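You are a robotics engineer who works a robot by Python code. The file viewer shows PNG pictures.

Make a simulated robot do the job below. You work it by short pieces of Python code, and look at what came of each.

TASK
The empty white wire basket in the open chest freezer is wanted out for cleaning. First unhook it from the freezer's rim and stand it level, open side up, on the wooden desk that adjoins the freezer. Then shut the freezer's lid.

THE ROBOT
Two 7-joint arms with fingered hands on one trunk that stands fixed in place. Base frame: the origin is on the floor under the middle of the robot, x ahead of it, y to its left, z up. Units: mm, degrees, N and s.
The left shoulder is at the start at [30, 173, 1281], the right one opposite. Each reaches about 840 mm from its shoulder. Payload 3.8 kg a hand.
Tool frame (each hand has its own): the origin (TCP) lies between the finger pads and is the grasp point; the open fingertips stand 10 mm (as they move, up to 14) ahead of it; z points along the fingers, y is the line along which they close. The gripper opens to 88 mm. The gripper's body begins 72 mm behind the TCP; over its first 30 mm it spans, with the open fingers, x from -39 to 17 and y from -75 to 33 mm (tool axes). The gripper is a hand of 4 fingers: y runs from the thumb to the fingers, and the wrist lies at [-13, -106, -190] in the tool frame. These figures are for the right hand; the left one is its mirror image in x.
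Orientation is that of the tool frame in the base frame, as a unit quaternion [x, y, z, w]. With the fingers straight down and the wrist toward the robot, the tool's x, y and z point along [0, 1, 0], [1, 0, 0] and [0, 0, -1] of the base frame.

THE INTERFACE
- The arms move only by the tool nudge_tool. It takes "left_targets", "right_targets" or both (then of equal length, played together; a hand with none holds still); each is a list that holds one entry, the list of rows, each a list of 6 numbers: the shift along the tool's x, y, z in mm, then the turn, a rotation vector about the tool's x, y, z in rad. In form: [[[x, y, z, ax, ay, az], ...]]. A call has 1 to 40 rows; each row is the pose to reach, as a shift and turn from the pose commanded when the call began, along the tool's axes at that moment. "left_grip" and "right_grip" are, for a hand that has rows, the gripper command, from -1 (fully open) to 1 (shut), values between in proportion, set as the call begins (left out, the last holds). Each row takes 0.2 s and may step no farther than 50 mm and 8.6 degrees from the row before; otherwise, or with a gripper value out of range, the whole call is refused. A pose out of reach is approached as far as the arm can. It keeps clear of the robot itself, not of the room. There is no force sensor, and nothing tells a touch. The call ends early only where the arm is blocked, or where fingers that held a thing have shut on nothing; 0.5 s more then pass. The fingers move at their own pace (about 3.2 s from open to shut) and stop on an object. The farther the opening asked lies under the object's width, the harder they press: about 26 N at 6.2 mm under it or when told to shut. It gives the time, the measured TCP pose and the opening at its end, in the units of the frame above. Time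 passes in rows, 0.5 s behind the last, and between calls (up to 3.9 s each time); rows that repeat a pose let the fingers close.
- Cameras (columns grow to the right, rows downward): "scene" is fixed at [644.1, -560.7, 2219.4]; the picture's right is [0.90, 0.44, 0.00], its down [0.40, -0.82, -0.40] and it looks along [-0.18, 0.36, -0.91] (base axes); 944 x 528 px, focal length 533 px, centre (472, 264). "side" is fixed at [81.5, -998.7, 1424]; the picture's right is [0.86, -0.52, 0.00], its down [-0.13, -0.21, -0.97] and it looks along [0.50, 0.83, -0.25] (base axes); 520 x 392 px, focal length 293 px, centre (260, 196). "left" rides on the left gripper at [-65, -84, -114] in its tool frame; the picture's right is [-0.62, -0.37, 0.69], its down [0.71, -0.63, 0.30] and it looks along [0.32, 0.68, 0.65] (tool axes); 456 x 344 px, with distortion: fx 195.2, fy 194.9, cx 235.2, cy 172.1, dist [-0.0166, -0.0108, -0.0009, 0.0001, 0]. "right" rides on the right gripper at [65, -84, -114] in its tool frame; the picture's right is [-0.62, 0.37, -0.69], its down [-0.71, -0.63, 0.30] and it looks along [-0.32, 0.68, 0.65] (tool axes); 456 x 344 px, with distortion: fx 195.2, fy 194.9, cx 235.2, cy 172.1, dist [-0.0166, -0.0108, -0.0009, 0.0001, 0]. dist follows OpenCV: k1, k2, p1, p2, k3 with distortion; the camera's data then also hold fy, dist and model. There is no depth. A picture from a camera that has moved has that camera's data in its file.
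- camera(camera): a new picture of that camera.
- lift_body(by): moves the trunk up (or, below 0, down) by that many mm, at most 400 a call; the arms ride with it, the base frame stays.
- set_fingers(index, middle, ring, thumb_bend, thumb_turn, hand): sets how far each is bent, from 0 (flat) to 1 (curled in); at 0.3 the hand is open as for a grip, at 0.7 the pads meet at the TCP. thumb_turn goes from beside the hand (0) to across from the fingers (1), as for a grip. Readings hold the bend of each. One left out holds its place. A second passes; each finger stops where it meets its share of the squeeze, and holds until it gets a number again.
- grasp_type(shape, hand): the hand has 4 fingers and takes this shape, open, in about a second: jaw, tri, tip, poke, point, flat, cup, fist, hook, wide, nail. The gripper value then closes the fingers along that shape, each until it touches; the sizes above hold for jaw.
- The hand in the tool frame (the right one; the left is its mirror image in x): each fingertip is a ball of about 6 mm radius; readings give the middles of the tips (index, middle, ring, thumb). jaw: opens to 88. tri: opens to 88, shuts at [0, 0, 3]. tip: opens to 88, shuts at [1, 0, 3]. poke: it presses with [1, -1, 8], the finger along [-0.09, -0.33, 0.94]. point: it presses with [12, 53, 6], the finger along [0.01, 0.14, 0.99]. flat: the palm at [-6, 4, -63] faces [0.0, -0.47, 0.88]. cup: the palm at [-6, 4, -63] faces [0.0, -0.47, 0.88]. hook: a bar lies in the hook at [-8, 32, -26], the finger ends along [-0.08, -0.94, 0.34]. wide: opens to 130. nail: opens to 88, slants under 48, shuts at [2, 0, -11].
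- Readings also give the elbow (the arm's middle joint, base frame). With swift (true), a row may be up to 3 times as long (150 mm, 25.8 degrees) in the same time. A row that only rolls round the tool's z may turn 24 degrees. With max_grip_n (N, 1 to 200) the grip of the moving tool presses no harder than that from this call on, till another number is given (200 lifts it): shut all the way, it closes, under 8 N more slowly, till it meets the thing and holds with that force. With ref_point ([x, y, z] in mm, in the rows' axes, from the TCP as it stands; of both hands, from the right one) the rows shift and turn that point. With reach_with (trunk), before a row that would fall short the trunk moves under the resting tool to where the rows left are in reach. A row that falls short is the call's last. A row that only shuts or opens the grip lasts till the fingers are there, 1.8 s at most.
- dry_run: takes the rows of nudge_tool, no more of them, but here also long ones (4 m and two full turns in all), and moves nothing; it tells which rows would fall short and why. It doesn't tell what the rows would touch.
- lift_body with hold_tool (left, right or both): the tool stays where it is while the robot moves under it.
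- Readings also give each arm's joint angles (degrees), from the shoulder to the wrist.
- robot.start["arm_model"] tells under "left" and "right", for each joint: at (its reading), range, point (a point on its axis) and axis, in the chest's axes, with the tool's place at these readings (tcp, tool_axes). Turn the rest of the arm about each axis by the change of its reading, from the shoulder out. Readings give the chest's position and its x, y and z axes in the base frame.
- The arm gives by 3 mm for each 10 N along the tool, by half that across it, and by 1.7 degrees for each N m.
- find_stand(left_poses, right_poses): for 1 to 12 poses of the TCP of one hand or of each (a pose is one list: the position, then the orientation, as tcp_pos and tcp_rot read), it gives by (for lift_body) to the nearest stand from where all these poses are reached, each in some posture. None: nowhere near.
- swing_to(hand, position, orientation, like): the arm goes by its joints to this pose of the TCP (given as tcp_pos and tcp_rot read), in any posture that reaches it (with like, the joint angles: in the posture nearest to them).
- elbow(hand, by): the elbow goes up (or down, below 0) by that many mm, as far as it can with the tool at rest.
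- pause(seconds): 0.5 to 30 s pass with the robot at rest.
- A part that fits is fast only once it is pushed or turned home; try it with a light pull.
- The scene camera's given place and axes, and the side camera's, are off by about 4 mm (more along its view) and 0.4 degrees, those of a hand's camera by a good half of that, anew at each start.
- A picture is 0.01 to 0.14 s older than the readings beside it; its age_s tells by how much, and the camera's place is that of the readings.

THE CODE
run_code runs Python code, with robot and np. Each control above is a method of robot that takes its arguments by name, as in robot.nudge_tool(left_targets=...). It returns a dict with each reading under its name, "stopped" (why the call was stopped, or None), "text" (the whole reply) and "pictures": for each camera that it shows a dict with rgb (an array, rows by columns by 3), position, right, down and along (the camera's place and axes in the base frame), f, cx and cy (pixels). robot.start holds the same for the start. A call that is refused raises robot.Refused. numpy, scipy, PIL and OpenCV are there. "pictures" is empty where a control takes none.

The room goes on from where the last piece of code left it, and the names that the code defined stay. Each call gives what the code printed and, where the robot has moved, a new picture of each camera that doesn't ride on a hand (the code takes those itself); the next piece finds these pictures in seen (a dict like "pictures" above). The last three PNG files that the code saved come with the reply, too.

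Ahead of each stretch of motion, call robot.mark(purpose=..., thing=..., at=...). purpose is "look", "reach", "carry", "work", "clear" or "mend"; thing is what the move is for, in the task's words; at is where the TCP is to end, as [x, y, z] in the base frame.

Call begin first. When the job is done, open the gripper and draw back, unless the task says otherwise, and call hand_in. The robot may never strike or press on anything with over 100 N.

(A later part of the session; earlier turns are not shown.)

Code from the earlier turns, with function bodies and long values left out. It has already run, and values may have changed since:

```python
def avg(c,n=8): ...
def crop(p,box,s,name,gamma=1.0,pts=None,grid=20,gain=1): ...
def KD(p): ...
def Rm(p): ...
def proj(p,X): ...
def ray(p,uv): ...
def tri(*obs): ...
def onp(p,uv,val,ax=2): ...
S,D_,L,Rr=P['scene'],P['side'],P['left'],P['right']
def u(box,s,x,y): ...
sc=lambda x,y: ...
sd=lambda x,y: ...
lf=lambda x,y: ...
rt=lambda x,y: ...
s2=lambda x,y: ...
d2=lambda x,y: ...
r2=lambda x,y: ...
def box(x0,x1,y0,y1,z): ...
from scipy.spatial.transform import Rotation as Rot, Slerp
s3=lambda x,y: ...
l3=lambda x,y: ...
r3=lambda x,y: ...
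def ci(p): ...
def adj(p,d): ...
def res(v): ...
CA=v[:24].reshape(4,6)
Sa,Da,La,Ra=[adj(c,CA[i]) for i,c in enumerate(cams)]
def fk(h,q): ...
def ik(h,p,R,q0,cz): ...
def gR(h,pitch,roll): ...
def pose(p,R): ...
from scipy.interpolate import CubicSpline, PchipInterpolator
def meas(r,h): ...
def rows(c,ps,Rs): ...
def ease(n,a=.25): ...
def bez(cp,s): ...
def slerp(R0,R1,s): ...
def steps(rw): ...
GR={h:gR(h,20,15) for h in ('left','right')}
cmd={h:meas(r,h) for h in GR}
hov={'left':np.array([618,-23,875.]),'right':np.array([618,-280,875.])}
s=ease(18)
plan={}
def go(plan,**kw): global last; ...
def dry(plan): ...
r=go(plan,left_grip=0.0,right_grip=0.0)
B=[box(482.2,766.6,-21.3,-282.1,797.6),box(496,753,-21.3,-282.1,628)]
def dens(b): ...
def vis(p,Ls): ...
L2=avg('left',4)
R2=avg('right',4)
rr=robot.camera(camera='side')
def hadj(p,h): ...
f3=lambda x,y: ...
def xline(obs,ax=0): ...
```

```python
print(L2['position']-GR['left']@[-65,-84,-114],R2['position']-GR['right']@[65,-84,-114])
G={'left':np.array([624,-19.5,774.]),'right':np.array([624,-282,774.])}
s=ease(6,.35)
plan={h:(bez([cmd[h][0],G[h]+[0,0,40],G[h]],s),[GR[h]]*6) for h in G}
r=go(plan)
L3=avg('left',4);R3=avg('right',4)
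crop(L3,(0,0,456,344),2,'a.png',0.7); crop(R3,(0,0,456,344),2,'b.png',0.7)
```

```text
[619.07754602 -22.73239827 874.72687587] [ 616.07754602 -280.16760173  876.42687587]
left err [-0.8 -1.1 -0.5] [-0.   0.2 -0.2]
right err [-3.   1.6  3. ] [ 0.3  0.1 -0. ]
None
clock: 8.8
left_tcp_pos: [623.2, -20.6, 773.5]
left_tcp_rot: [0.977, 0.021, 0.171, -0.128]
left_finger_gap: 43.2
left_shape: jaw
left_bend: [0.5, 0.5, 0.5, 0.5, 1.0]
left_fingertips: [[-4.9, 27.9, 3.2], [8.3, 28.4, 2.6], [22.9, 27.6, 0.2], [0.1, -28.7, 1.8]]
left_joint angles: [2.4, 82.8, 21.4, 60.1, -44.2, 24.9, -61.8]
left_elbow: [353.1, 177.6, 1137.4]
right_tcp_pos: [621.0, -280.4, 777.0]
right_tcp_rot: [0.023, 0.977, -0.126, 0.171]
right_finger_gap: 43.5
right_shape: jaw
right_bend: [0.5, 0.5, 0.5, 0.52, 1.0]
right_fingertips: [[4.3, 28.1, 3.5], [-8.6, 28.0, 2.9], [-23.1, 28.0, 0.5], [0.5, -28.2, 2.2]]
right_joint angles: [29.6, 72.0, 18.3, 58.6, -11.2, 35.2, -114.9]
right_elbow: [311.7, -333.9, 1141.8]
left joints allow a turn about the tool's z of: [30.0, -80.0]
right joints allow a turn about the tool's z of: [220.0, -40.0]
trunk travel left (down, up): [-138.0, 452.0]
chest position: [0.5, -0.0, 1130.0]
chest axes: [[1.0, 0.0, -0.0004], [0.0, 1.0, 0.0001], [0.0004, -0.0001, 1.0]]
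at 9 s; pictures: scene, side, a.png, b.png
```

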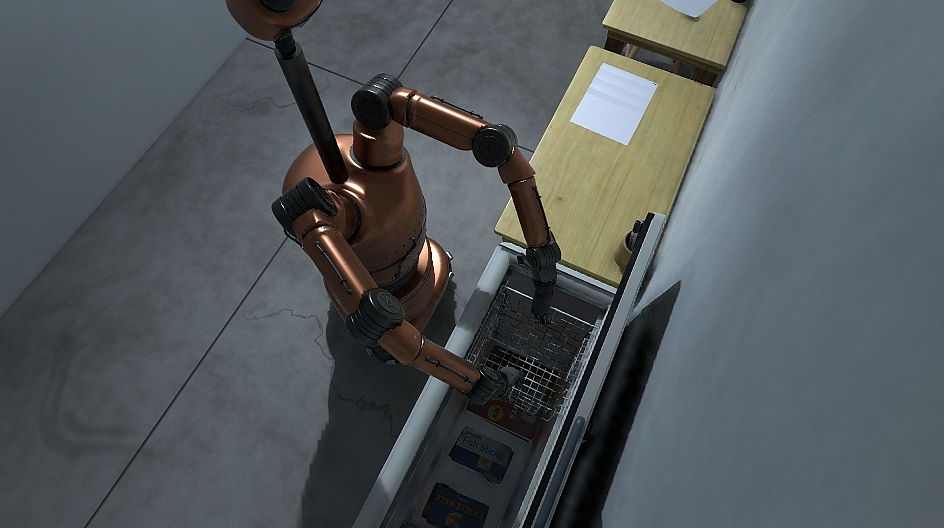

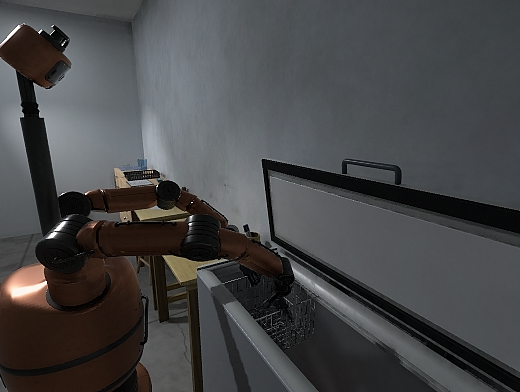

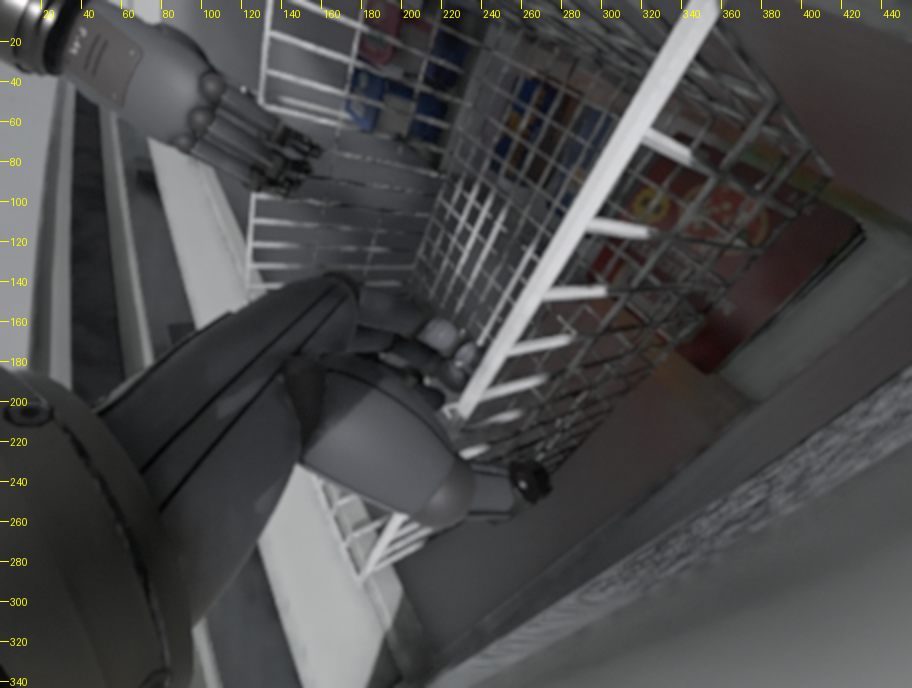

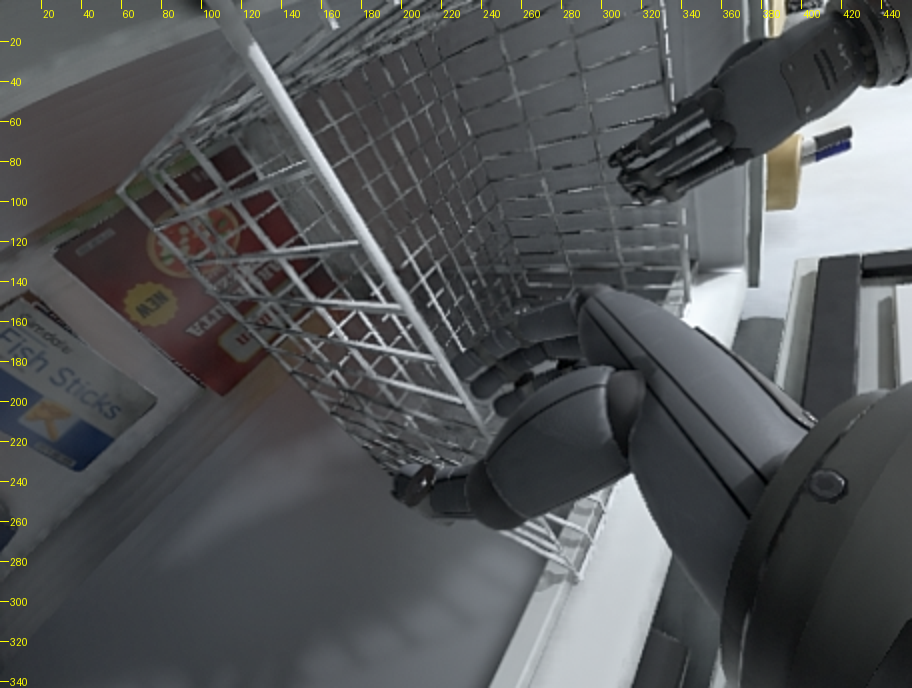

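```python
cmd['right']=(cmd['right'][0]+[-2.5,1.2,2.2],Rot.from_rotvec(np.radians([.3,.1,0])).as_matrix()@cmd['right'][1])
cmd['left']=(cmd['left'][0]+[0,-.3,-.5],Rot.from_rotvec(np.radians([-.1,.2,-.2])).as_matrix()@cmd['left'][1])
plan={h:([G[h]]*7,[GR[h]]*7) for h in G}
r=go(plan,left_grip=1,right_grip=1)
L4=avg('left',4);R4=avg('right',4)
crop(L4,(0,0,456,344),2,'a.png',0.7); crop(R4,(0,0,456,344),2,'b.png',0.7)
```

```text
left err [-0.8 -0.9  1. ] [ 0.1 -0.3 -0.3]
right err [ 0.4  1.6 -0.2] [-0.1 -0.1  0.1]
None
clock: 10.6
left_tcp_pos: [623.2, -20.4, 775.0]
left_tcp_rot: [0.976, 0.02, 0.175, -0.129]
left_finger_gap: 3.9
left_shape: jaw
left_bend: [0.7, 0.69, 0.7, 0.67, 1.0]
left_fingertips: [[-4.7, 6.6, 3.3], [9.2, 7.4, 3.3], [24.0, 5.9, 1.3], [-0.3, -10.7, 1.4]]
left_joint angles: [2.0, 82.6, 20.8, 60.6, -44.5, 24.2, -61.3]
left_elbow: [351.4, 174.2, 1138.8]
right_tcp_pos: [624.4, -280.4, 773.8]
right_tcp_rot: [0.022, 0.976, -0.129, 0.173]
right_finger_gap: 2.8
right_shape: jaw
right_bend: [0.67, 0.67, 0.69, 0.7, 1.0]
right_fingertips: [[5.1, 9.0, 3.3], [-8.9, 7.7, 4.9], [-23.1, 8.1, 0.6], [0.7, -7.0, 3.5]]
right_joint angles: [29.2, 72.8, 18.2, 57.3, -11.4, 35.6, -115.0]
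right_elbow: [313.2, -332.3, 1140.1]
left joints allow a turn about the tool's z of: [30.0, -80.0]
right joints allow a turn about the tool's z of: [220.0, -30.0]
trunk travel left (down, up): [-138.0, 452.0]
chest position: [0.6, -0.1, 1130.0]
chest axes: [[1.0, 0.0, -0.0005], [0.0, 1.0, 0.0002], [0.0005, -0.0002, 1.0]]
at 11 s; pictures: scene, side, a.png, b.png
```

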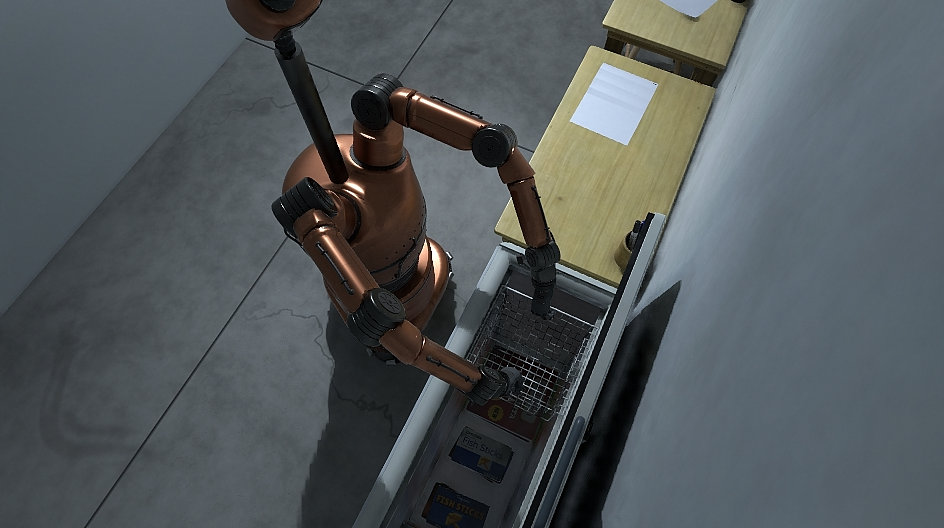

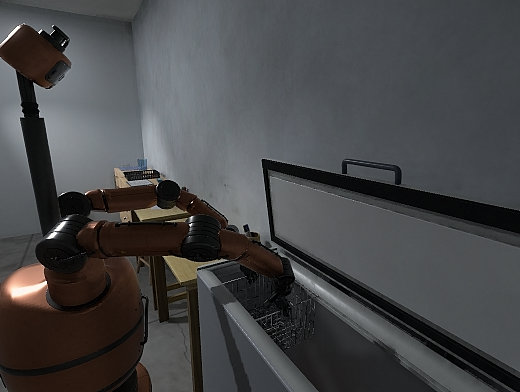

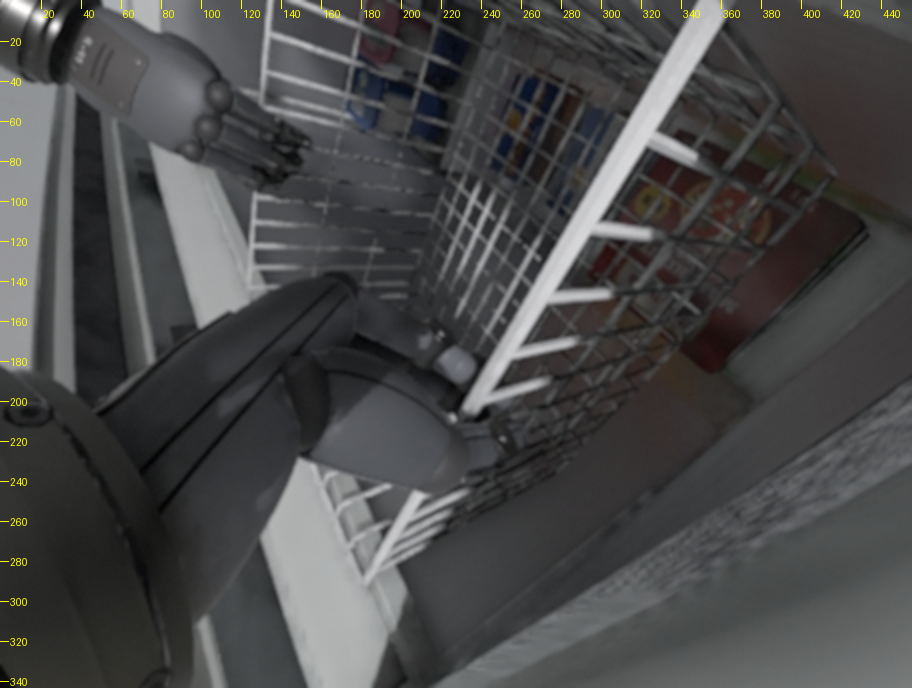

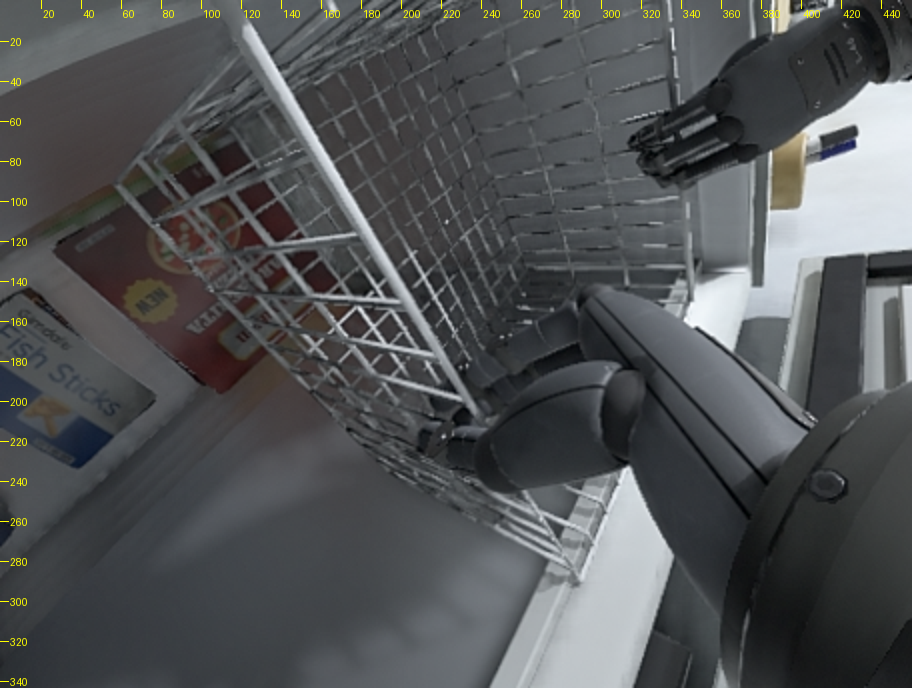

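```python
f2=lambda x,y:u((0,0),2,x,y)
l2,r2_,l4,r4=hadj(L2,'left'),hadj(R2,'right'),hadj(L4,'left'),hadj(R4,'right')
print('front ledge inner edge',[onp(r2_,f3(*q),790) for q in [(20,325),(190,245)]],[onp(l2,f3(*q),790) for q in [(1240,222),(1360,272)]],onp(Sa,s3(40,820)[1],790))
print('front ledge lower edge',xline([(r2_,f3(20,338)),(r4,f2(20,105)),(r4,f2(200,25)),(l4,f2(900,52)),(l2,f3(1360,272))],1))
print('back ledge',[onp(r2_,f3(*q),790) for q in [(480,1028),(500,1028),(540,1028)]],[onp(r4,f2(*q),790) for q in [(475,685),(490,685),(530,685)]])
print('far corner',tri((r4,f2(580,580)),(Sa,s3(778,1015)[1]),(Da,sd(1108,608)[1])),onp(r4,f2(580,580),-281.5,1),tri((l4,f2(368,582)),(r4,f2(692,300))))
print('bottom near corner',onp(r4,f2(120,183),-281.5,1),onp(r4,f2(120,183),628),tri((r4,f2(120,183)),(r2_,f3(150,342))))
print('bottom far corner',tri((r2_,f3(495,668)),(l4,f2(415,268)),(Sa,s3(685,1055)[1]),(Da,sd(1065,928)[1])))
print('lid BL',tri((r4,f2(863,257)),(r2_,f3(1097,397)),(Da,d2(105,500)[1]),(La,l3(335,912)[1]),(Ra,r3(162,630)[1])))
crop(R2,(160,230,350,344),6,'a.png',0.5); crop(R4,(330,100,456,220),8,'b.png',0.7); crop(L4,(0,0,140,200),6,'c.png',0.5)
```

```text
front ledge inner edge [array([ 491.2, -321.4,  790. ]), array([ 493.2, -283.3,  790. ])] [array([492.3, -14.1, 790. ]), array([490.7,  11.9, 790. ])] [ 488.6 -337.5  790. ]
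front ledge lower edge (array([489.9, 764.8]), array([ 1.2,  2. ,  0.8, -1.7, -2.3]))
back ledge [array([ 747.8, -405.1,  790. ]), array([ 758.6, -403. ,  790. ]), array([ 782.4, -398.6,  790. ])] [array([ 714. , -349.6,  790. ]), array([ 728.1, -347.1,  790. ]), array([ 775.3, -338.9,  790. ])]
far corner (array([ 767.3, -281.6,  796.3]), [1.1, 0.7, 1.6]) [ 766.7 -281.5  795.3] (array([773.8, -17.7, 791.5]), [0.6, 0.6])
bottom near corner [ 503.  -281.5  639.4] [ 502.3 -279.1  628. ] (array([ 504.9, -290.1,  678.9]), [0.6, 0.6])
bottom far corner (array([ 749.3, -282.1,  627. ]), [4.6, 11.5, 3.9, 3.5])
lid BL (array([779.8,  61.8, 906.9]), [3.6, 7.5, 10.0, 5.8, 0.9])
at 11 s; pictures: a.png, b.png, c.png
```

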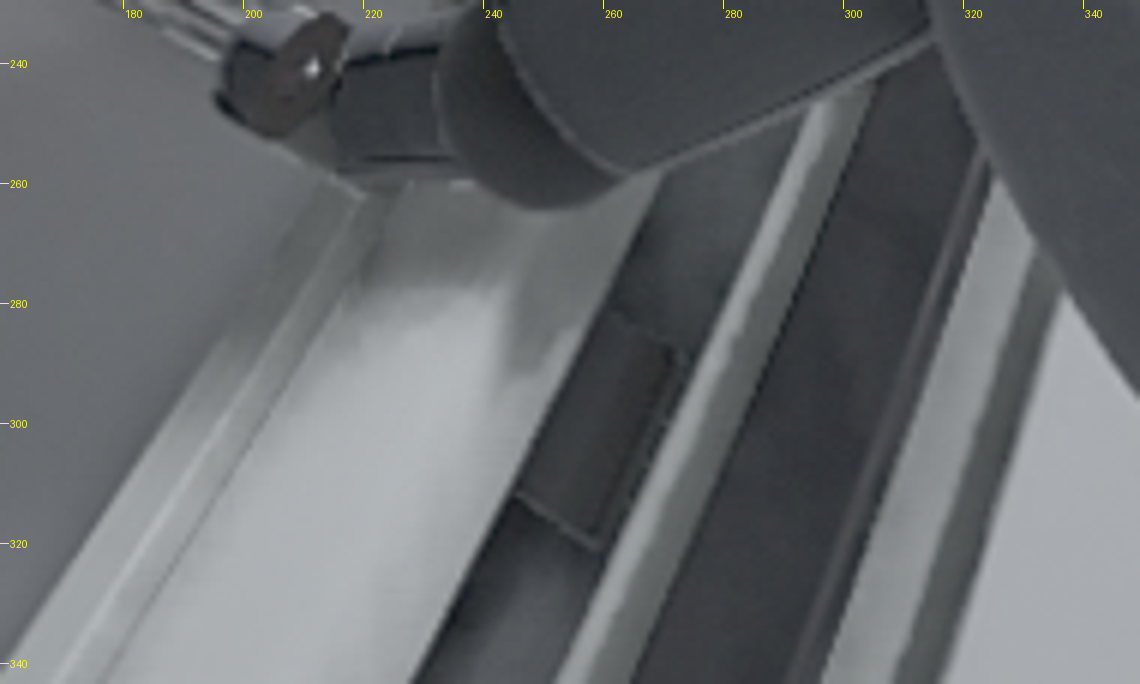

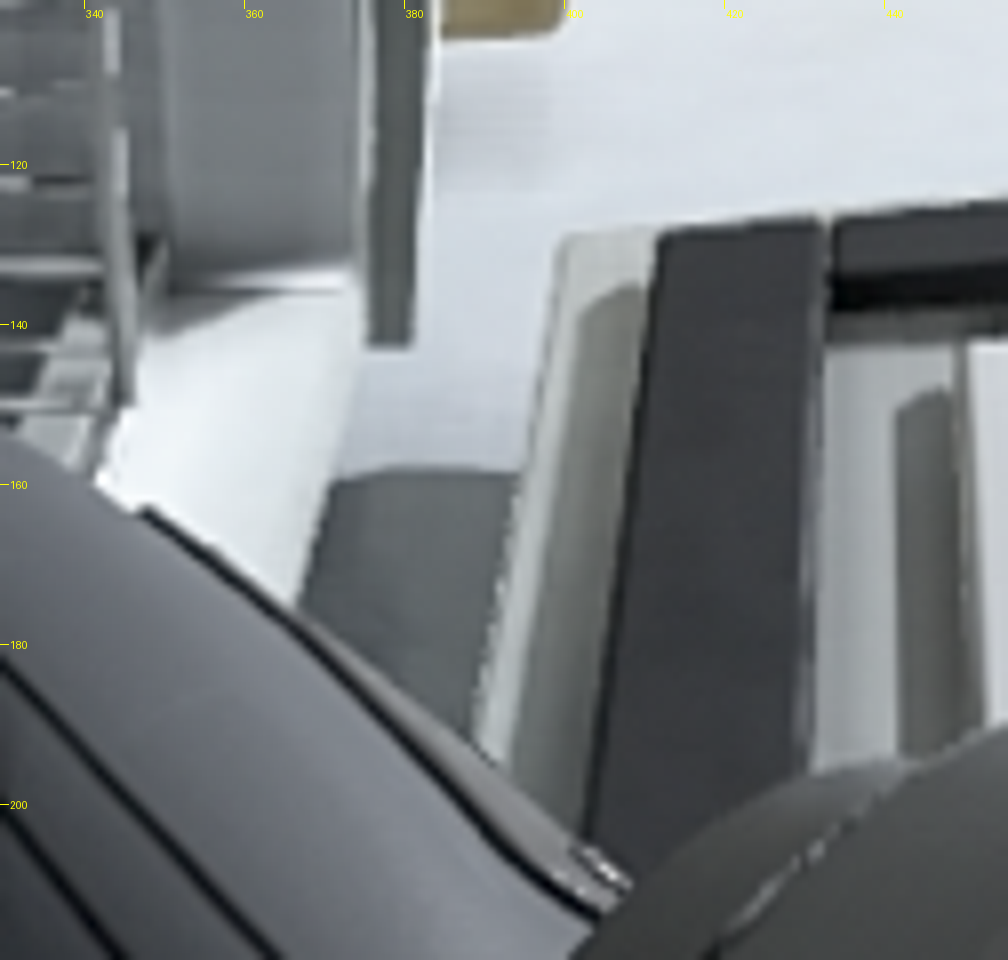

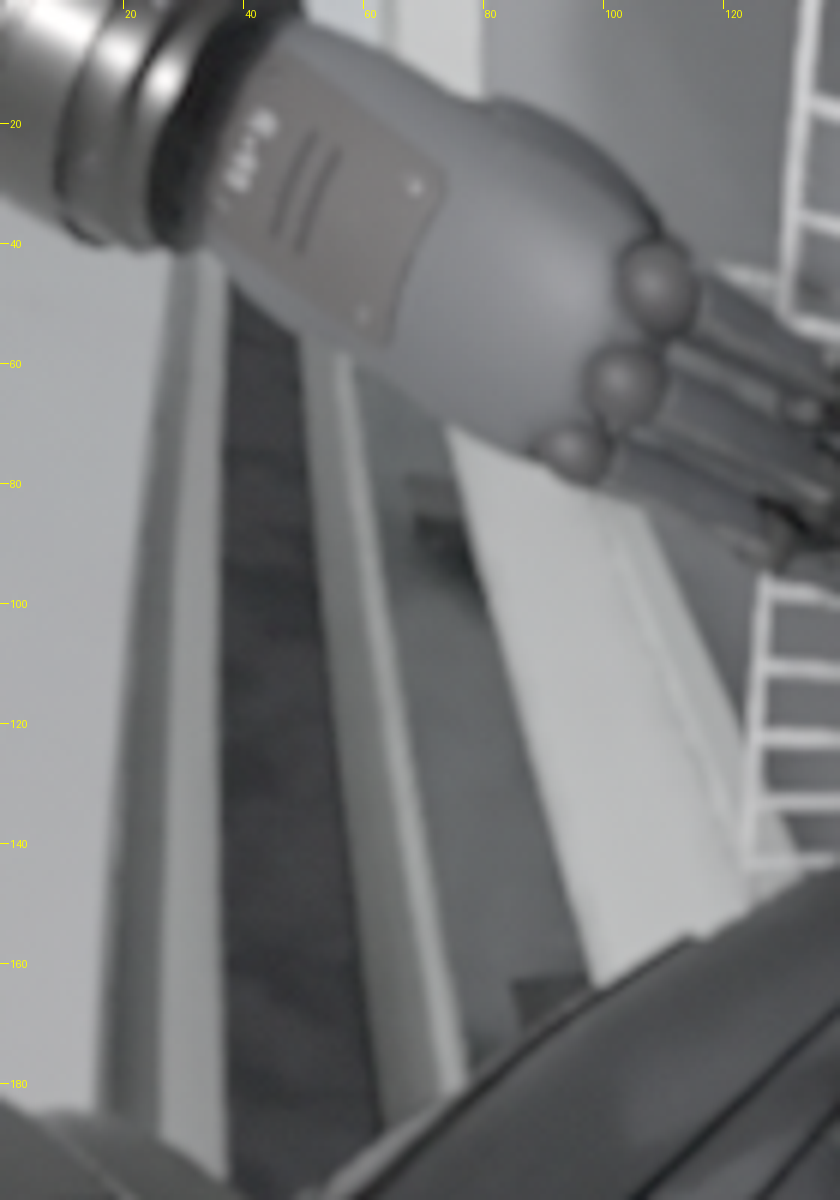

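```python
a6=lambda x,y:(r2_,u((160,230),6,x,y)); b8=lambda x,y:(r4,u((330,100),8,x,y)); c6=lambda x,y:(l4,u((0,0),6,x,y))
print('panel lower front',xline([a6(1062,295),a6(940,680),b8(968,350),b8(986,700),c6(170,260),c6(97,1090)],1))
print('panel lower root',xline([a6(1035,255),a6(872,680),b8(897,420),b8(900,750),c6(197,260),c6(160,1110)],1))
print('gasket upper',xline([a6(985,160),a6(790,680),b8(818,230),b8(800,750),c6(229,290),c6(224,1150)],1))
print('gasket lower',xline([a6(868,90),a6(632,680),b8(657,240),b8(585,820),c6(300,340),c6(385,1120),(Da,d2(105,500)[1]),(Ra,r3(162,630)[1])],1))
print('lid lower',xline([a6(805,110),a6(552,680),b8(558,250),b8(475,720),c6(350,365),c6(468,1070)],1))
print('back top',xline([a6(662,175),a6(412,680),b8(330,485),b8(298,605),c6(447,430),c6(595,985)],1))
print('ledge edge',xline([a6(358,200),a6(55,680),c6(612,540),c6(730,795),(r4,f2(490,685))],1))
print('ledge root',xline([a6(360,285),a6(105,680),c6(600,545),c6(722,815),(r4,f2(528,685))],1))
print('side strip end',tri(b8(412,348),(r2_,f3(988,435)),(Da,sd(775,226)[1])))
print('hinge',tri(a6(598,548),c6(415,515)),tri(a6(685,352),c6(415,550)))
```

```text
panel lower front (array([786.2, 934.8]), array([ 0.2, -0.2, -0.7, -0.5,  0.5,  0.7]))
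panel lower root (array([792.6, 925.1]), array([ 1.9, -1.8, -0.8, -0.7,  0.8,  0.6]))
gasket upper (array([788.9, 912. ]), array([ 0.7, -0.6, -0.8, -1. , -0.2,  2. ]))
gasket lower (array([793.4, 883.9]), array([-2. ,  0.2, -0.6, -0.3,  1. ,  0.7,  1.2, -0.1]))
lid lower (array([804.8, 865.4]), array([-0.2,  0.3, -0.9, -0.4,  0.6,  0.6]))
back top (array([827.2, 827.6]), array([-0.3,  0.4, -0.8, -0.5,  0.4,  0.8]))
ledge edge (array([771.5, 782.8]), array([ 0.9,  1. ,  6. ,  1.9, -9.8]))
ledge root (array([784.3, 787.3]), array([ 1.4, -1.2,  2.8, -1.8, -1.2]))
side strip end (array([827.3,  77.1, 836.2]), [2.0, 1.9, 3.5])
hinge (array([ 693.1, -328.8,  882.1]), [23.1, 23.1]) (array([ 688.6, -301.1,  883.7]), [23.0, 23.0])
at 11 s; pictures: none, as the robot has not moved
```

```python
T0={h:meas(last,h) for h in G}
def both(d): return {h:(G[h]+np.array(d),[GR[h]]*len(d)) for h in G}
dry(both(np.array([[-4,0,165],[-20,0,240],[-70,250,250],[-79,470,250],[-79,475,120]],float)))
robot.mark(purpose='carry',thing='white wire basket',at=[545,455,895])
d=ease(5,.4)[:,None]*np.array([-1.5,0,55])
r=go(both(d))
L5=avg('left',4);R5=avg('right',4)
crop(L5,(0,0,456,344),2,'a.png',0.7); crop(R5,(0,0,456,344),2,'b.png',0.7)
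```

```text
left 5 (np.float64(255.1), np.float64(0.0))
right 5 (np.float64(255.1), np.float64(0.0))
every row is in reach
left fingertips at the last pose, as now bent (base frame): [[541.0, 449.0, 889.0], [554.0, 449.0, 894.0], [566.0, 451.0, 901.0], [544.0, 465.0, 896.0]]
right fingertips at the last pose, as now bent (base frame): [[543.0, 202.0, 884.0], [556.0, 200.0, 889.0], [568.0, 201.0, 897.0], [545.0, 186.0, 890.0]]
left err [-0.1 -0.5 -0.1] [ 0.  -0.3 -0.3]
right err [ 0.9  2.  -1.3] [-0.  -0.   0.4]
None
clock: 12.0
left_tcp_pos: [622.4, -20.0, 828.9]
left_tcp_rot: [0.976, 0.02, 0.175, -0.128]
left_finger_gap: 1.5
left_shape: jaw
left_bend: [0.7, 0.7, 0.71, 0.7, 1.0]
left_fingertips: [[-6.0, 4.5, 2.6], [9.9, 5.6, 2.9], [23.6, 5.1, -0.3], [-1.4, -6.3, 1.8]]
left_joint angles: [1.1, 74.8, 21.5, 66.5, -43.2, 26.5, -59.5]
left_elbow: [350.8, 182.5, 1184.1]
right_tcp_pos: [623.4, -280.0, 827.7]
right_tcp_rot: [0.019, 0.976, -0.128, 0.173]
right_finger_gap: 0.8
right_shape: jaw
right_bend: [0.7, 0.68, 0.7, 0.72, 1.0]
right_fingertips: [[4.2, 7.8, 1.4], [-11.6, 8.5, 3.8], [-23.2, 5.9, -0.2], [0.1, -3.9, 2.0]]
right_joint angles: [28.4, 65.0, 18.5, 63.3, -11.1, 37.3, -112.5]
right_elbow: [307.4, -336.8, 1182.2]
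left joints allow a turn about the tool's z of: [40.0, -100.0]
right joints allow a turn about the tool's z of: [230.0, -50.0]
trunk travel left (down, up): [-138.0, 452.0]
chest position: [0.9, -0.0, 1130.0]
chest axes: [[1.0, 0.0, -0.0008], [0.0, 1.0, 0.0001], [0.0008, -0.0001, 1.0]]
at 12 s; pictures: scene, side, a.png, b.png
```

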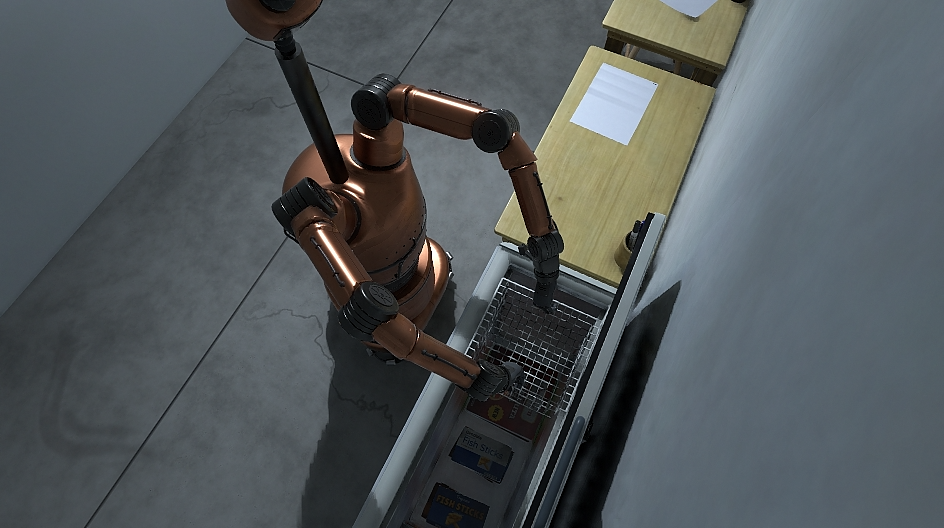

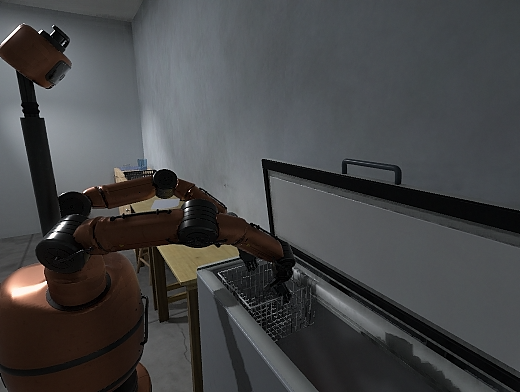

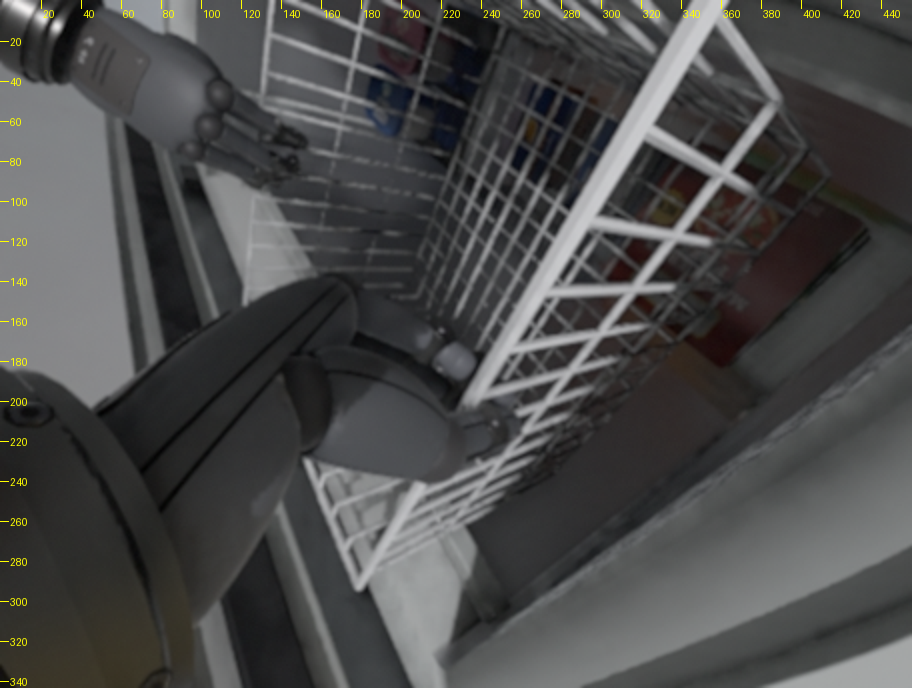

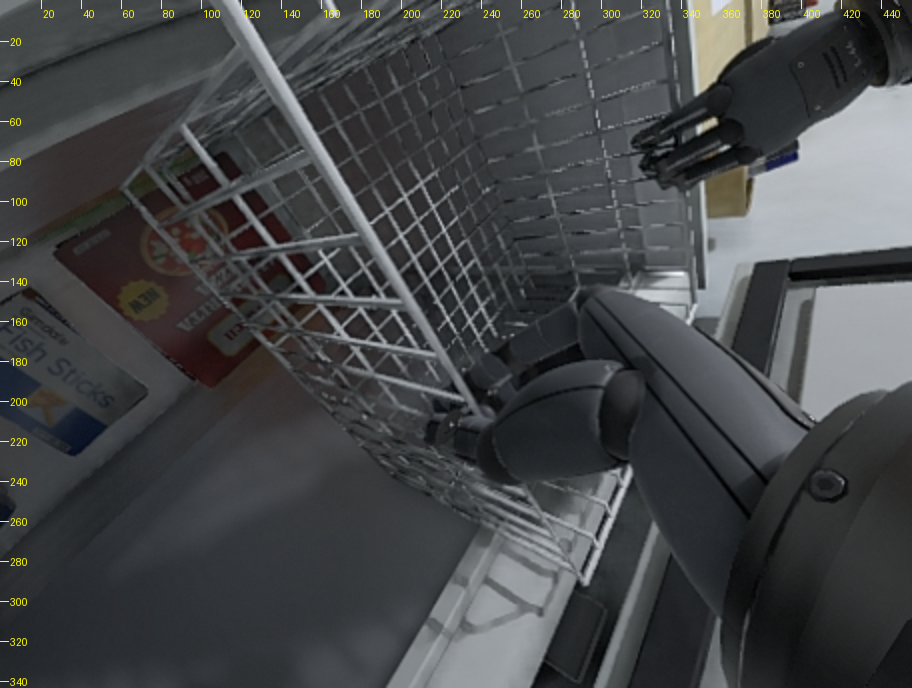

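```python
W=np.array([[-1.5,0,55],[-3,0,120],[-4,0,170],[-12,4,207],[-30,30,243],[-55,110,256],[-75,300,256],[-79,420,243],[-79,468,200],[-79,475,150]],float)
tt=np.array([0,3.5,5.7,7.4,9.3,12,17,20.6,23.2,26.])
cs=CubicSpline(tt,W,bc_type='clamped'); d=cs(np.arange(1,27)); print(d.round(0))
plan=both(d)
txt=robot.dry_run(**{h+'_targets':rows(cmd[h],*plan[h]) for h in plan})['text']; print(txt,steps(rows(cmd['left'],*plan['left'])))
assert txt.startswith('every row is in reach')
assert d[d[:,2]<170][:6,0].min()>-5 or True
r=go(plan)
L6=avg('left',4);R6=avg('right',4);S6=avg('scene',4);D6=avg('side',6)
crop(L6,(0,0,456,344),2,'a.png',0.7); crop(R6,(0,0,456,344),2,'b.png',0.7); crop(D6,(140,190,280,300),8,'c.png',0.6)
```

```text
[[ -2.   0.  63.]
 [ -2.   0.  82.]
 [ -3.   0. 107.]
 [ -3.  -0. 132.]
 [ -3.  -0. 155.]
 [ -5.   0. 177.]
 [ -9.   2. 198.]
 [-17.   9. 220.]
 [-27.  24. 239.]
 [-37.  47. 250.]
 [-47.  76. 255.]
 [-55. 110. 256.]
 [-62. 146. 256.]
 [-67. 184. 257.]
 [-70. 223. 257.]
 [-73. 262. 256.]
 [-75. 300. 256.]
 [-77. 337. 255.]
 [-78. 372. 253.]
 [-79. 403. 248.]
 [-79. 430. 239.]
 [-79. 451. 224.]
 [-79. 466. 205.]
 [-79. 473. 181.]
 [-79. 475. 159.]
 [-79. 475. 150.]]
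every row is in reach
left fingertips at the last pose, as now bent (base frame): [[540.0, 451.0, 920.0], [555.0, 450.0, 925.0], [566.0, 450.0, 932.0], [543.0, 461.0, 925.0]]
right fingertips at the last pose, as now bent (base frame): [[543.0, 200.0, 916.0], [559.0, 200.0, 920.0], [568.0, 200.0, 927.0], [546.0, 189.0, 920.0]] (np.float64(38.9), np.float64(0.0))
left err [-0.5 -1.   2.5] [ 0.1 -0.1 -0.3]
right err [ 1.2  2.1 -3.6] [ 0.  -0.1  0.3]
None
clock: 17.6
left_tcp_pos: [544.5, 454.5, 926.5]
left_tcp_rot: [0.976, 0.02, 0.173, -0.129]
left_finger_gap: 1.5
left_shape: jaw
left_bend: [0.71, 0.7, 0.7, 0.69, 1.0]
left_fingertips: [[-6.0, 4.5, 2.6], [12.2, 6.3, 1.9], [23.6, 5.1, -0.3], [0.3, -5.6, 1.9]]
left_joint angles: [55.6, 54.1, 43.0, 64.3, -25.7, 57.0, -117.3]
left_elbow: [207.0, 431.4, 1214.7]
right_tcp_pos: [546.2, 195.1, 920.4]
right_tcp_rot: [0.02, 0.976, -0.128, 0.173]
right_finger_gap: 0.9
right_shape: jaw
right_bend: [0.7, 0.69, 0.7, 0.71, 1.0]
right_fingertips: [[6.7, 6.0, 2.2], [-9.6, 7.0, 4.1], [-23.2, 5.9, -0.2], [1.3, -4.8, 1.8]]
right_joint angles: [-31.1, 69.3, 3.0, 68.3, -22.1, 26.5, -47.3]
right_elbow: [296.0, -48.2, 1261.7]
left joints allow a turn about the tool's z of: [90.0, -360.0]
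right joints allow a turn about the tool's z of: [60.0, -30.0]
trunk travel left (down, up): [-138.0, 452.0]
chest position: [0.2, 1.1, 1130.8]
chest axes: [[1.0, 0.0, -0.0008], [0.0, 1.0, -0.0004], [0.0008, 0.0004, 1.0]]
at 18 s; pictures: scene, side, a.png, b.png, c.png
```

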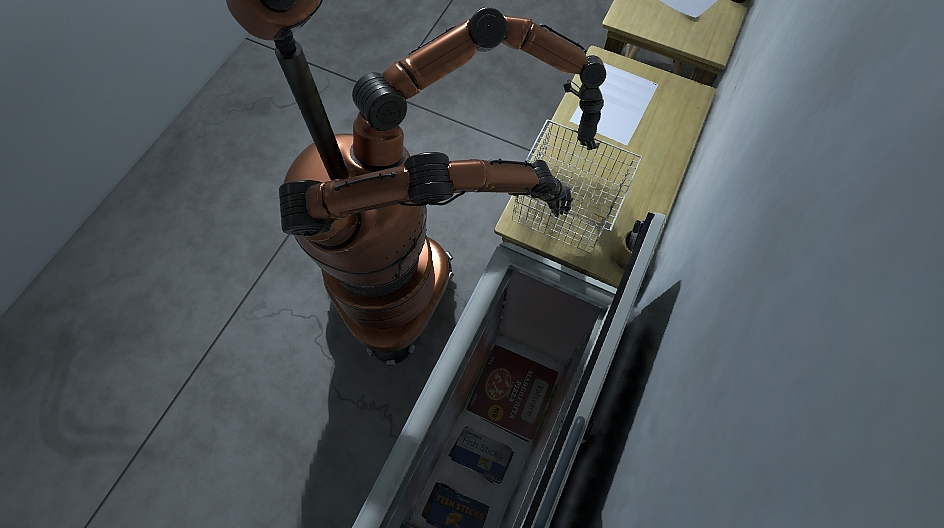

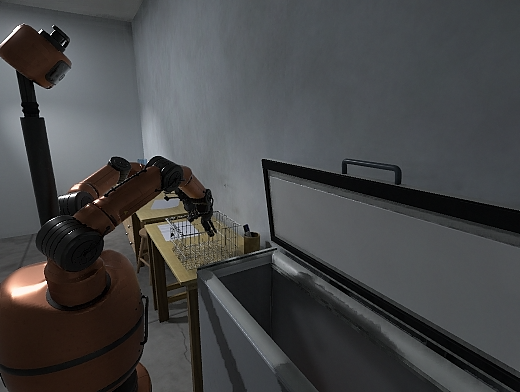

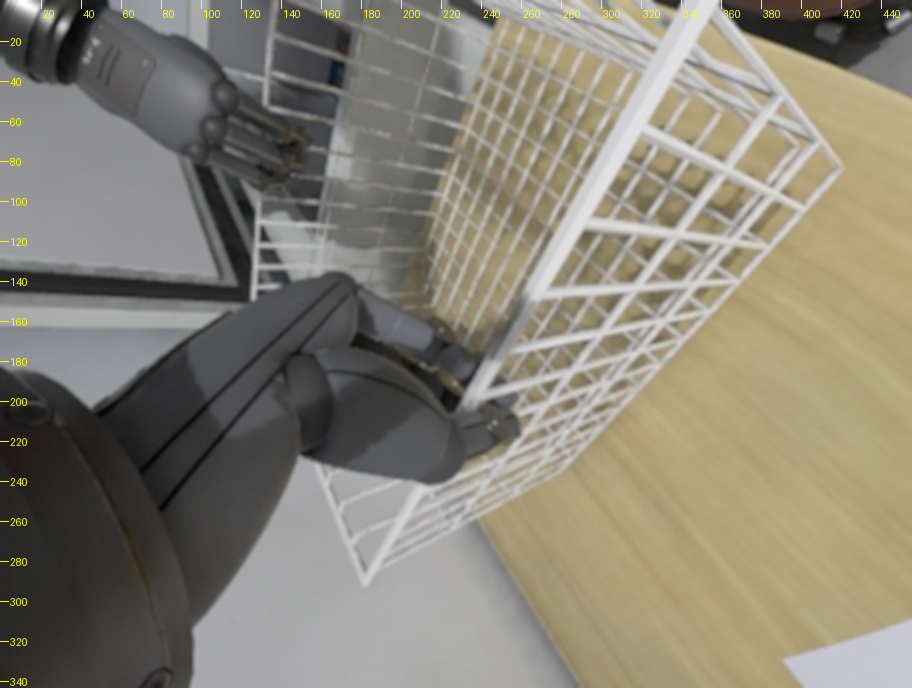

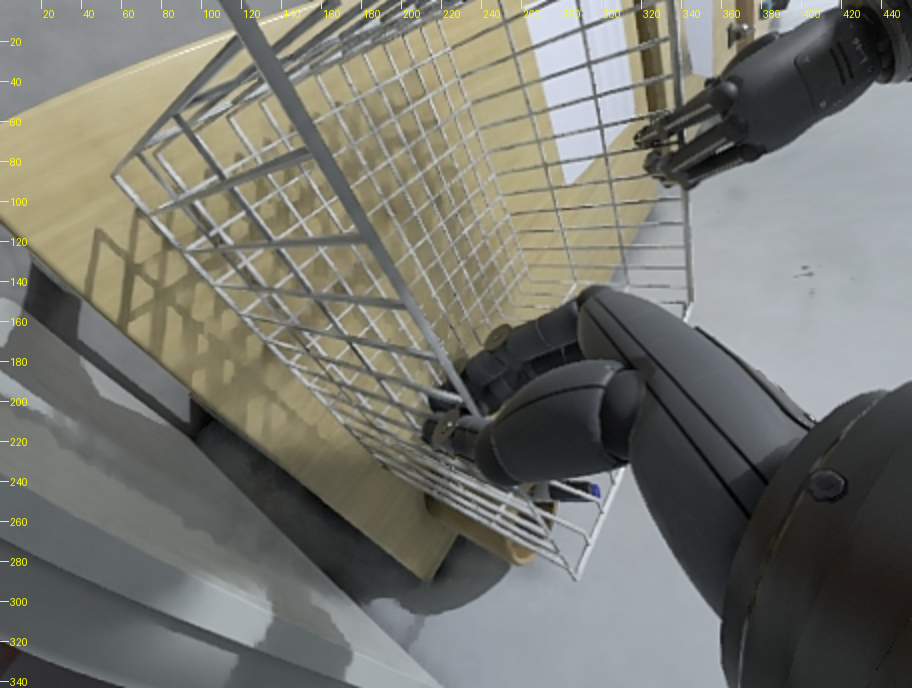

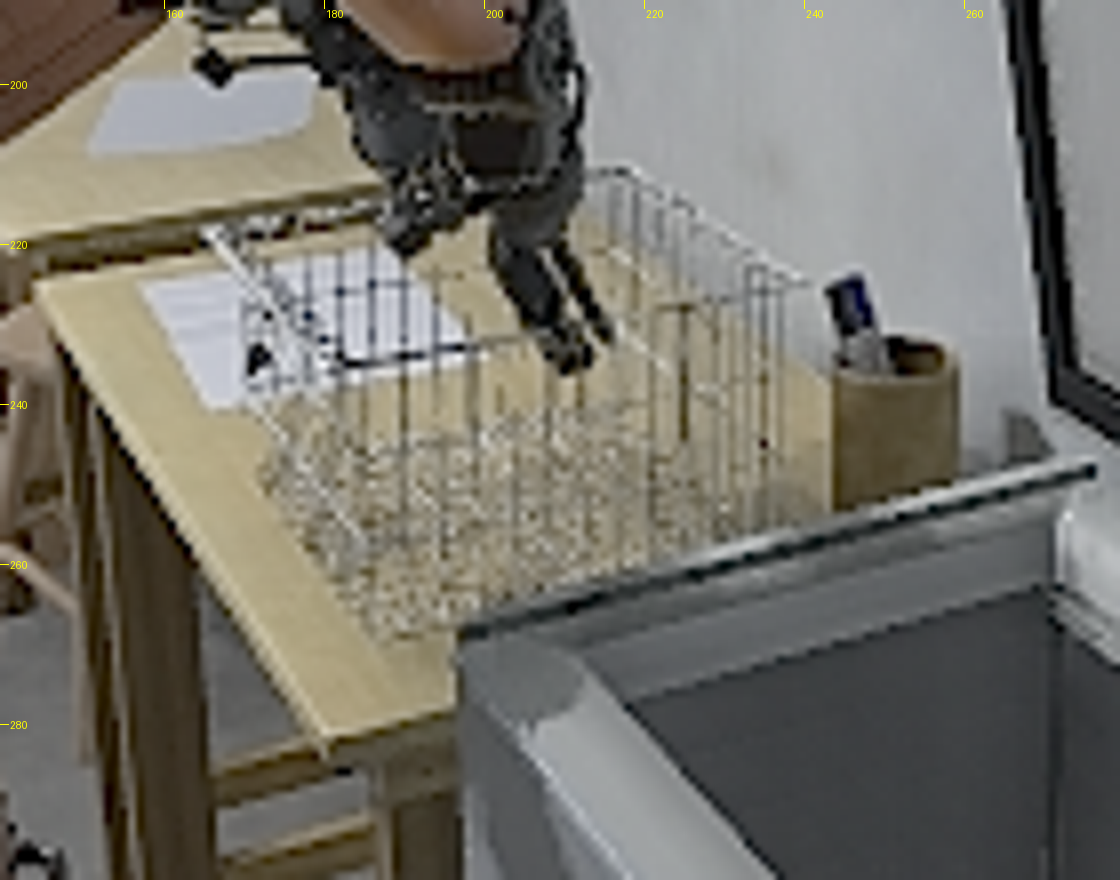

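```python
for l6,r6 in ((L6,R6),(hadj(L6,'left'),hadj(R6,'right'))):
    print('paper corner',tri((l6,f2(783,659)),(r6,f2(567,186)),(Sa,(627.5,145))),tri((l6,f2(783,659)),(r6,f2(567,186))))
    print('desk right edge',xline([(r6,f2(5,220)),(r6,f2(425,580)),(l6,f2(490,22)),(l6,f2(405,275)),(Sa,sc(700,195)[1])]))
    print('desk front edge',xline([(r6,f2(5,113)),(r6,f2(220,35)),(l6,f2(900,95)),(l6,f2(760,38)),(Da,u((140,190),8,322,742)),(Da,u((140,190),8,35,290))],1))
    print('bottom left edge',xline([(l6,f2(840,167)),(l6,f2(563,472)),(r6,f2(447,50)),(r6,f2(525,265))]))
    print('bottom right edge',xline([(r6,f2(112,178)),(r6,f2(385,468)),(l6,f2(497,40)),(l6,f2(420,265))]))
    print('corner FL',tri((l6,f2(563,472)),(r6,f2(525,265))),'FR',tri((r6,f2(385,472)),(l6,f2(420,265))))
    print('near corners',onp(l6,f2(840,167),421,0),onp(r6,f2(112,178),421,0))
crop(S6,(480,100,680,290),6,'a.png',0.8)
```

```text
paper corner (array([641.3, 632. , 749.3]), [2.5, 3.9, 3.8]) (array([646.2, 635.4, 744. ]), [1.5, 1.5])
desk right edge (array([148.6, 755. ]), array([ 1.5, -0.1, -1.8,  1.2, -1.2]))
desk front edge (array([376.1, 742.7]), array([ 0.1,  3.7, -1.6, -2.2,  0.1, -0.2]))
bottom left edge (array([456.9, 770. ]), array([-2.5,  2.5,  0.2, -0.3]))
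bottom right edge (array([193.2, 775.3]), array([-0.3,  0.2, -2.4,  2.4]))
corner FL (array([662.3, 460.7, 772.6]), [8.6, 8.6]) FR (array([660.3, 190.5, 775.6]), [7.7, 7.7])
near corners [421.  468.2 838.4] [421.  194.1 769.2]
paper corner (array([640.3, 632.7, 750.8]), [2.8, 2.5, 2.3]) (array([643.9, 635.6, 747.3]), [1.8, 1.8])
desk right edge (array([150.8, 752.5]), array([ 2. ,  0.5, -1.9,  0.8, -2. ]))
desk front edge (array([375.8, 743.6]), array([-1. ,  2.6, -0.4, -1.2,  0.1, -0.2]))
bottom left edge (array([459.8, 771.2]), array([-2.1,  2.2,  0.4, -0.5]))
bottom right edge (array([196.1, 773.8]), array([-0.3,  0.2, -2.2,  2.2]))
corner FL (array([660.6, 463.2, 773.8]), [8.4, 8.4]) FR (array([659.8, 193.4, 774.6]), [8.2, 8.2])
near corners [421.  469.8 832.1] [421.  192.9 788.3]
at 18 s; pictures: a.png
```

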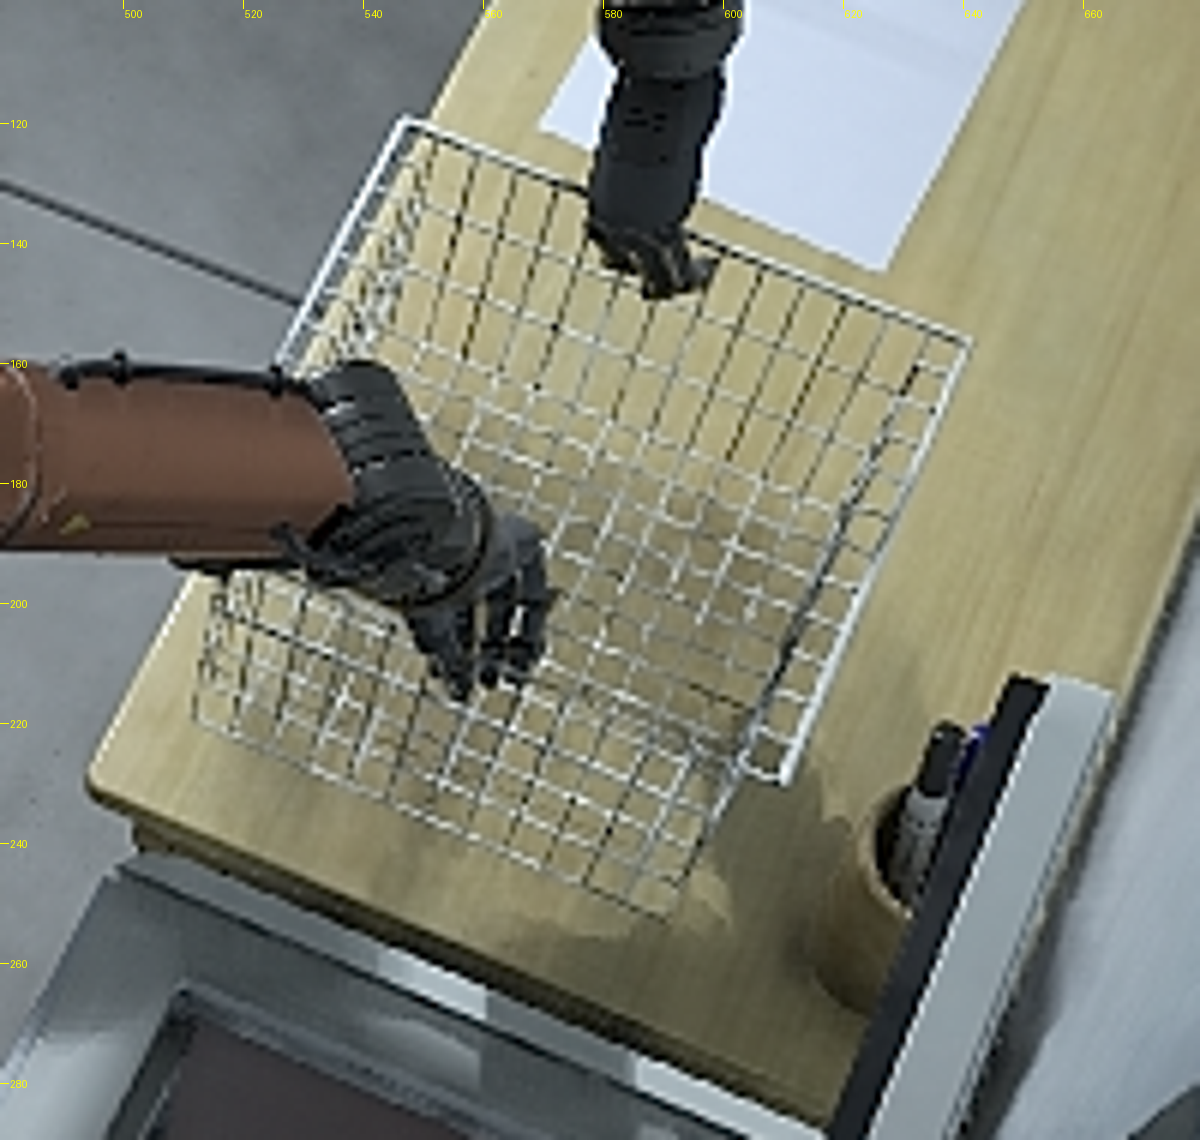

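```python
s=np.array([.2,.5,.75,.92,1.])[:,None]
plan={'left':(cmd['left'][0]+s*[0,0,-31],[GR['left']]*5),'right':(cmd['right'][0]+s*[0,0,-27],[GR['right']]*5)}
r=go(plan)
L7=avg('left',4);R7=avg('right',4)
crop(L7,(0,0,456,344),2,'a.png',0.9); crop(R7,(0,0,456,344),2,'b.png',0.9)
```

```text
left err [-2.  -1.6  7.7] [ 0.2 -0.5 -0.2]
right err [-0.1  2.3  2.2] [ 0.3 -0.5  0.4]
None
clock: 19.0
left_tcp_pos: [543.0, 453.9, 900.7]
left_tcp_rot: [0.975, 0.021, 0.177, -0.13]
left_finger_gap: 1.5
left_shape: jaw
left_bend: [0.71, 0.7, 0.7, 0.69, 1.0]
left_fingertips: [[-4.4, 6.1, 3.3], [12.2, 6.3, 1.9], [24.3, 5.4, -0.6], [0.3, -5.6, 1.9]]
left_joint angles: [55.9, 56.7, 42.2, 64.1, -26.3, 54.6, -118.5]
left_elbow: [207.1, 435.2, 1200.5]
right_tcp_pos: [544.9, 195.3, 899.2]
right_tcp_rot: [0.02, 0.976, -0.125, 0.177]
right_finger_gap: 0.9
right_shape: jaw
right_bend: [0.71, 0.7, 0.71, 0.7, 1.0]
right_fingertips: [[6.2, 5.1, 2.0], [-10.9, 6.6, 3.5], [-23.3, 4.7, -0.6], [1.3, -4.8, 1.8]]
right_joint angles: [-30.7, 71.7, 2.5, 68.1, -22.6, 24.0, -47.2]
right_elbow: [300.5, -42.9, 1252.0]
left joints allow a turn about the tool's z of: [90.0, -360.0]
right joints allow a turn about the tool's z of: [60.0, -30.0]
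trunk travel left (down, up): [-138.0, 452.0]
chest position: [-0.2, -1.0, 1131.4]
chest axes: [[1.0, -0.0001, 0.0007], [0.0001, 1.0, 0.0005], [-0.0007, -0.0005, 1.0]]
at 19 s; pictures: scene, side, a.png, b.png
```

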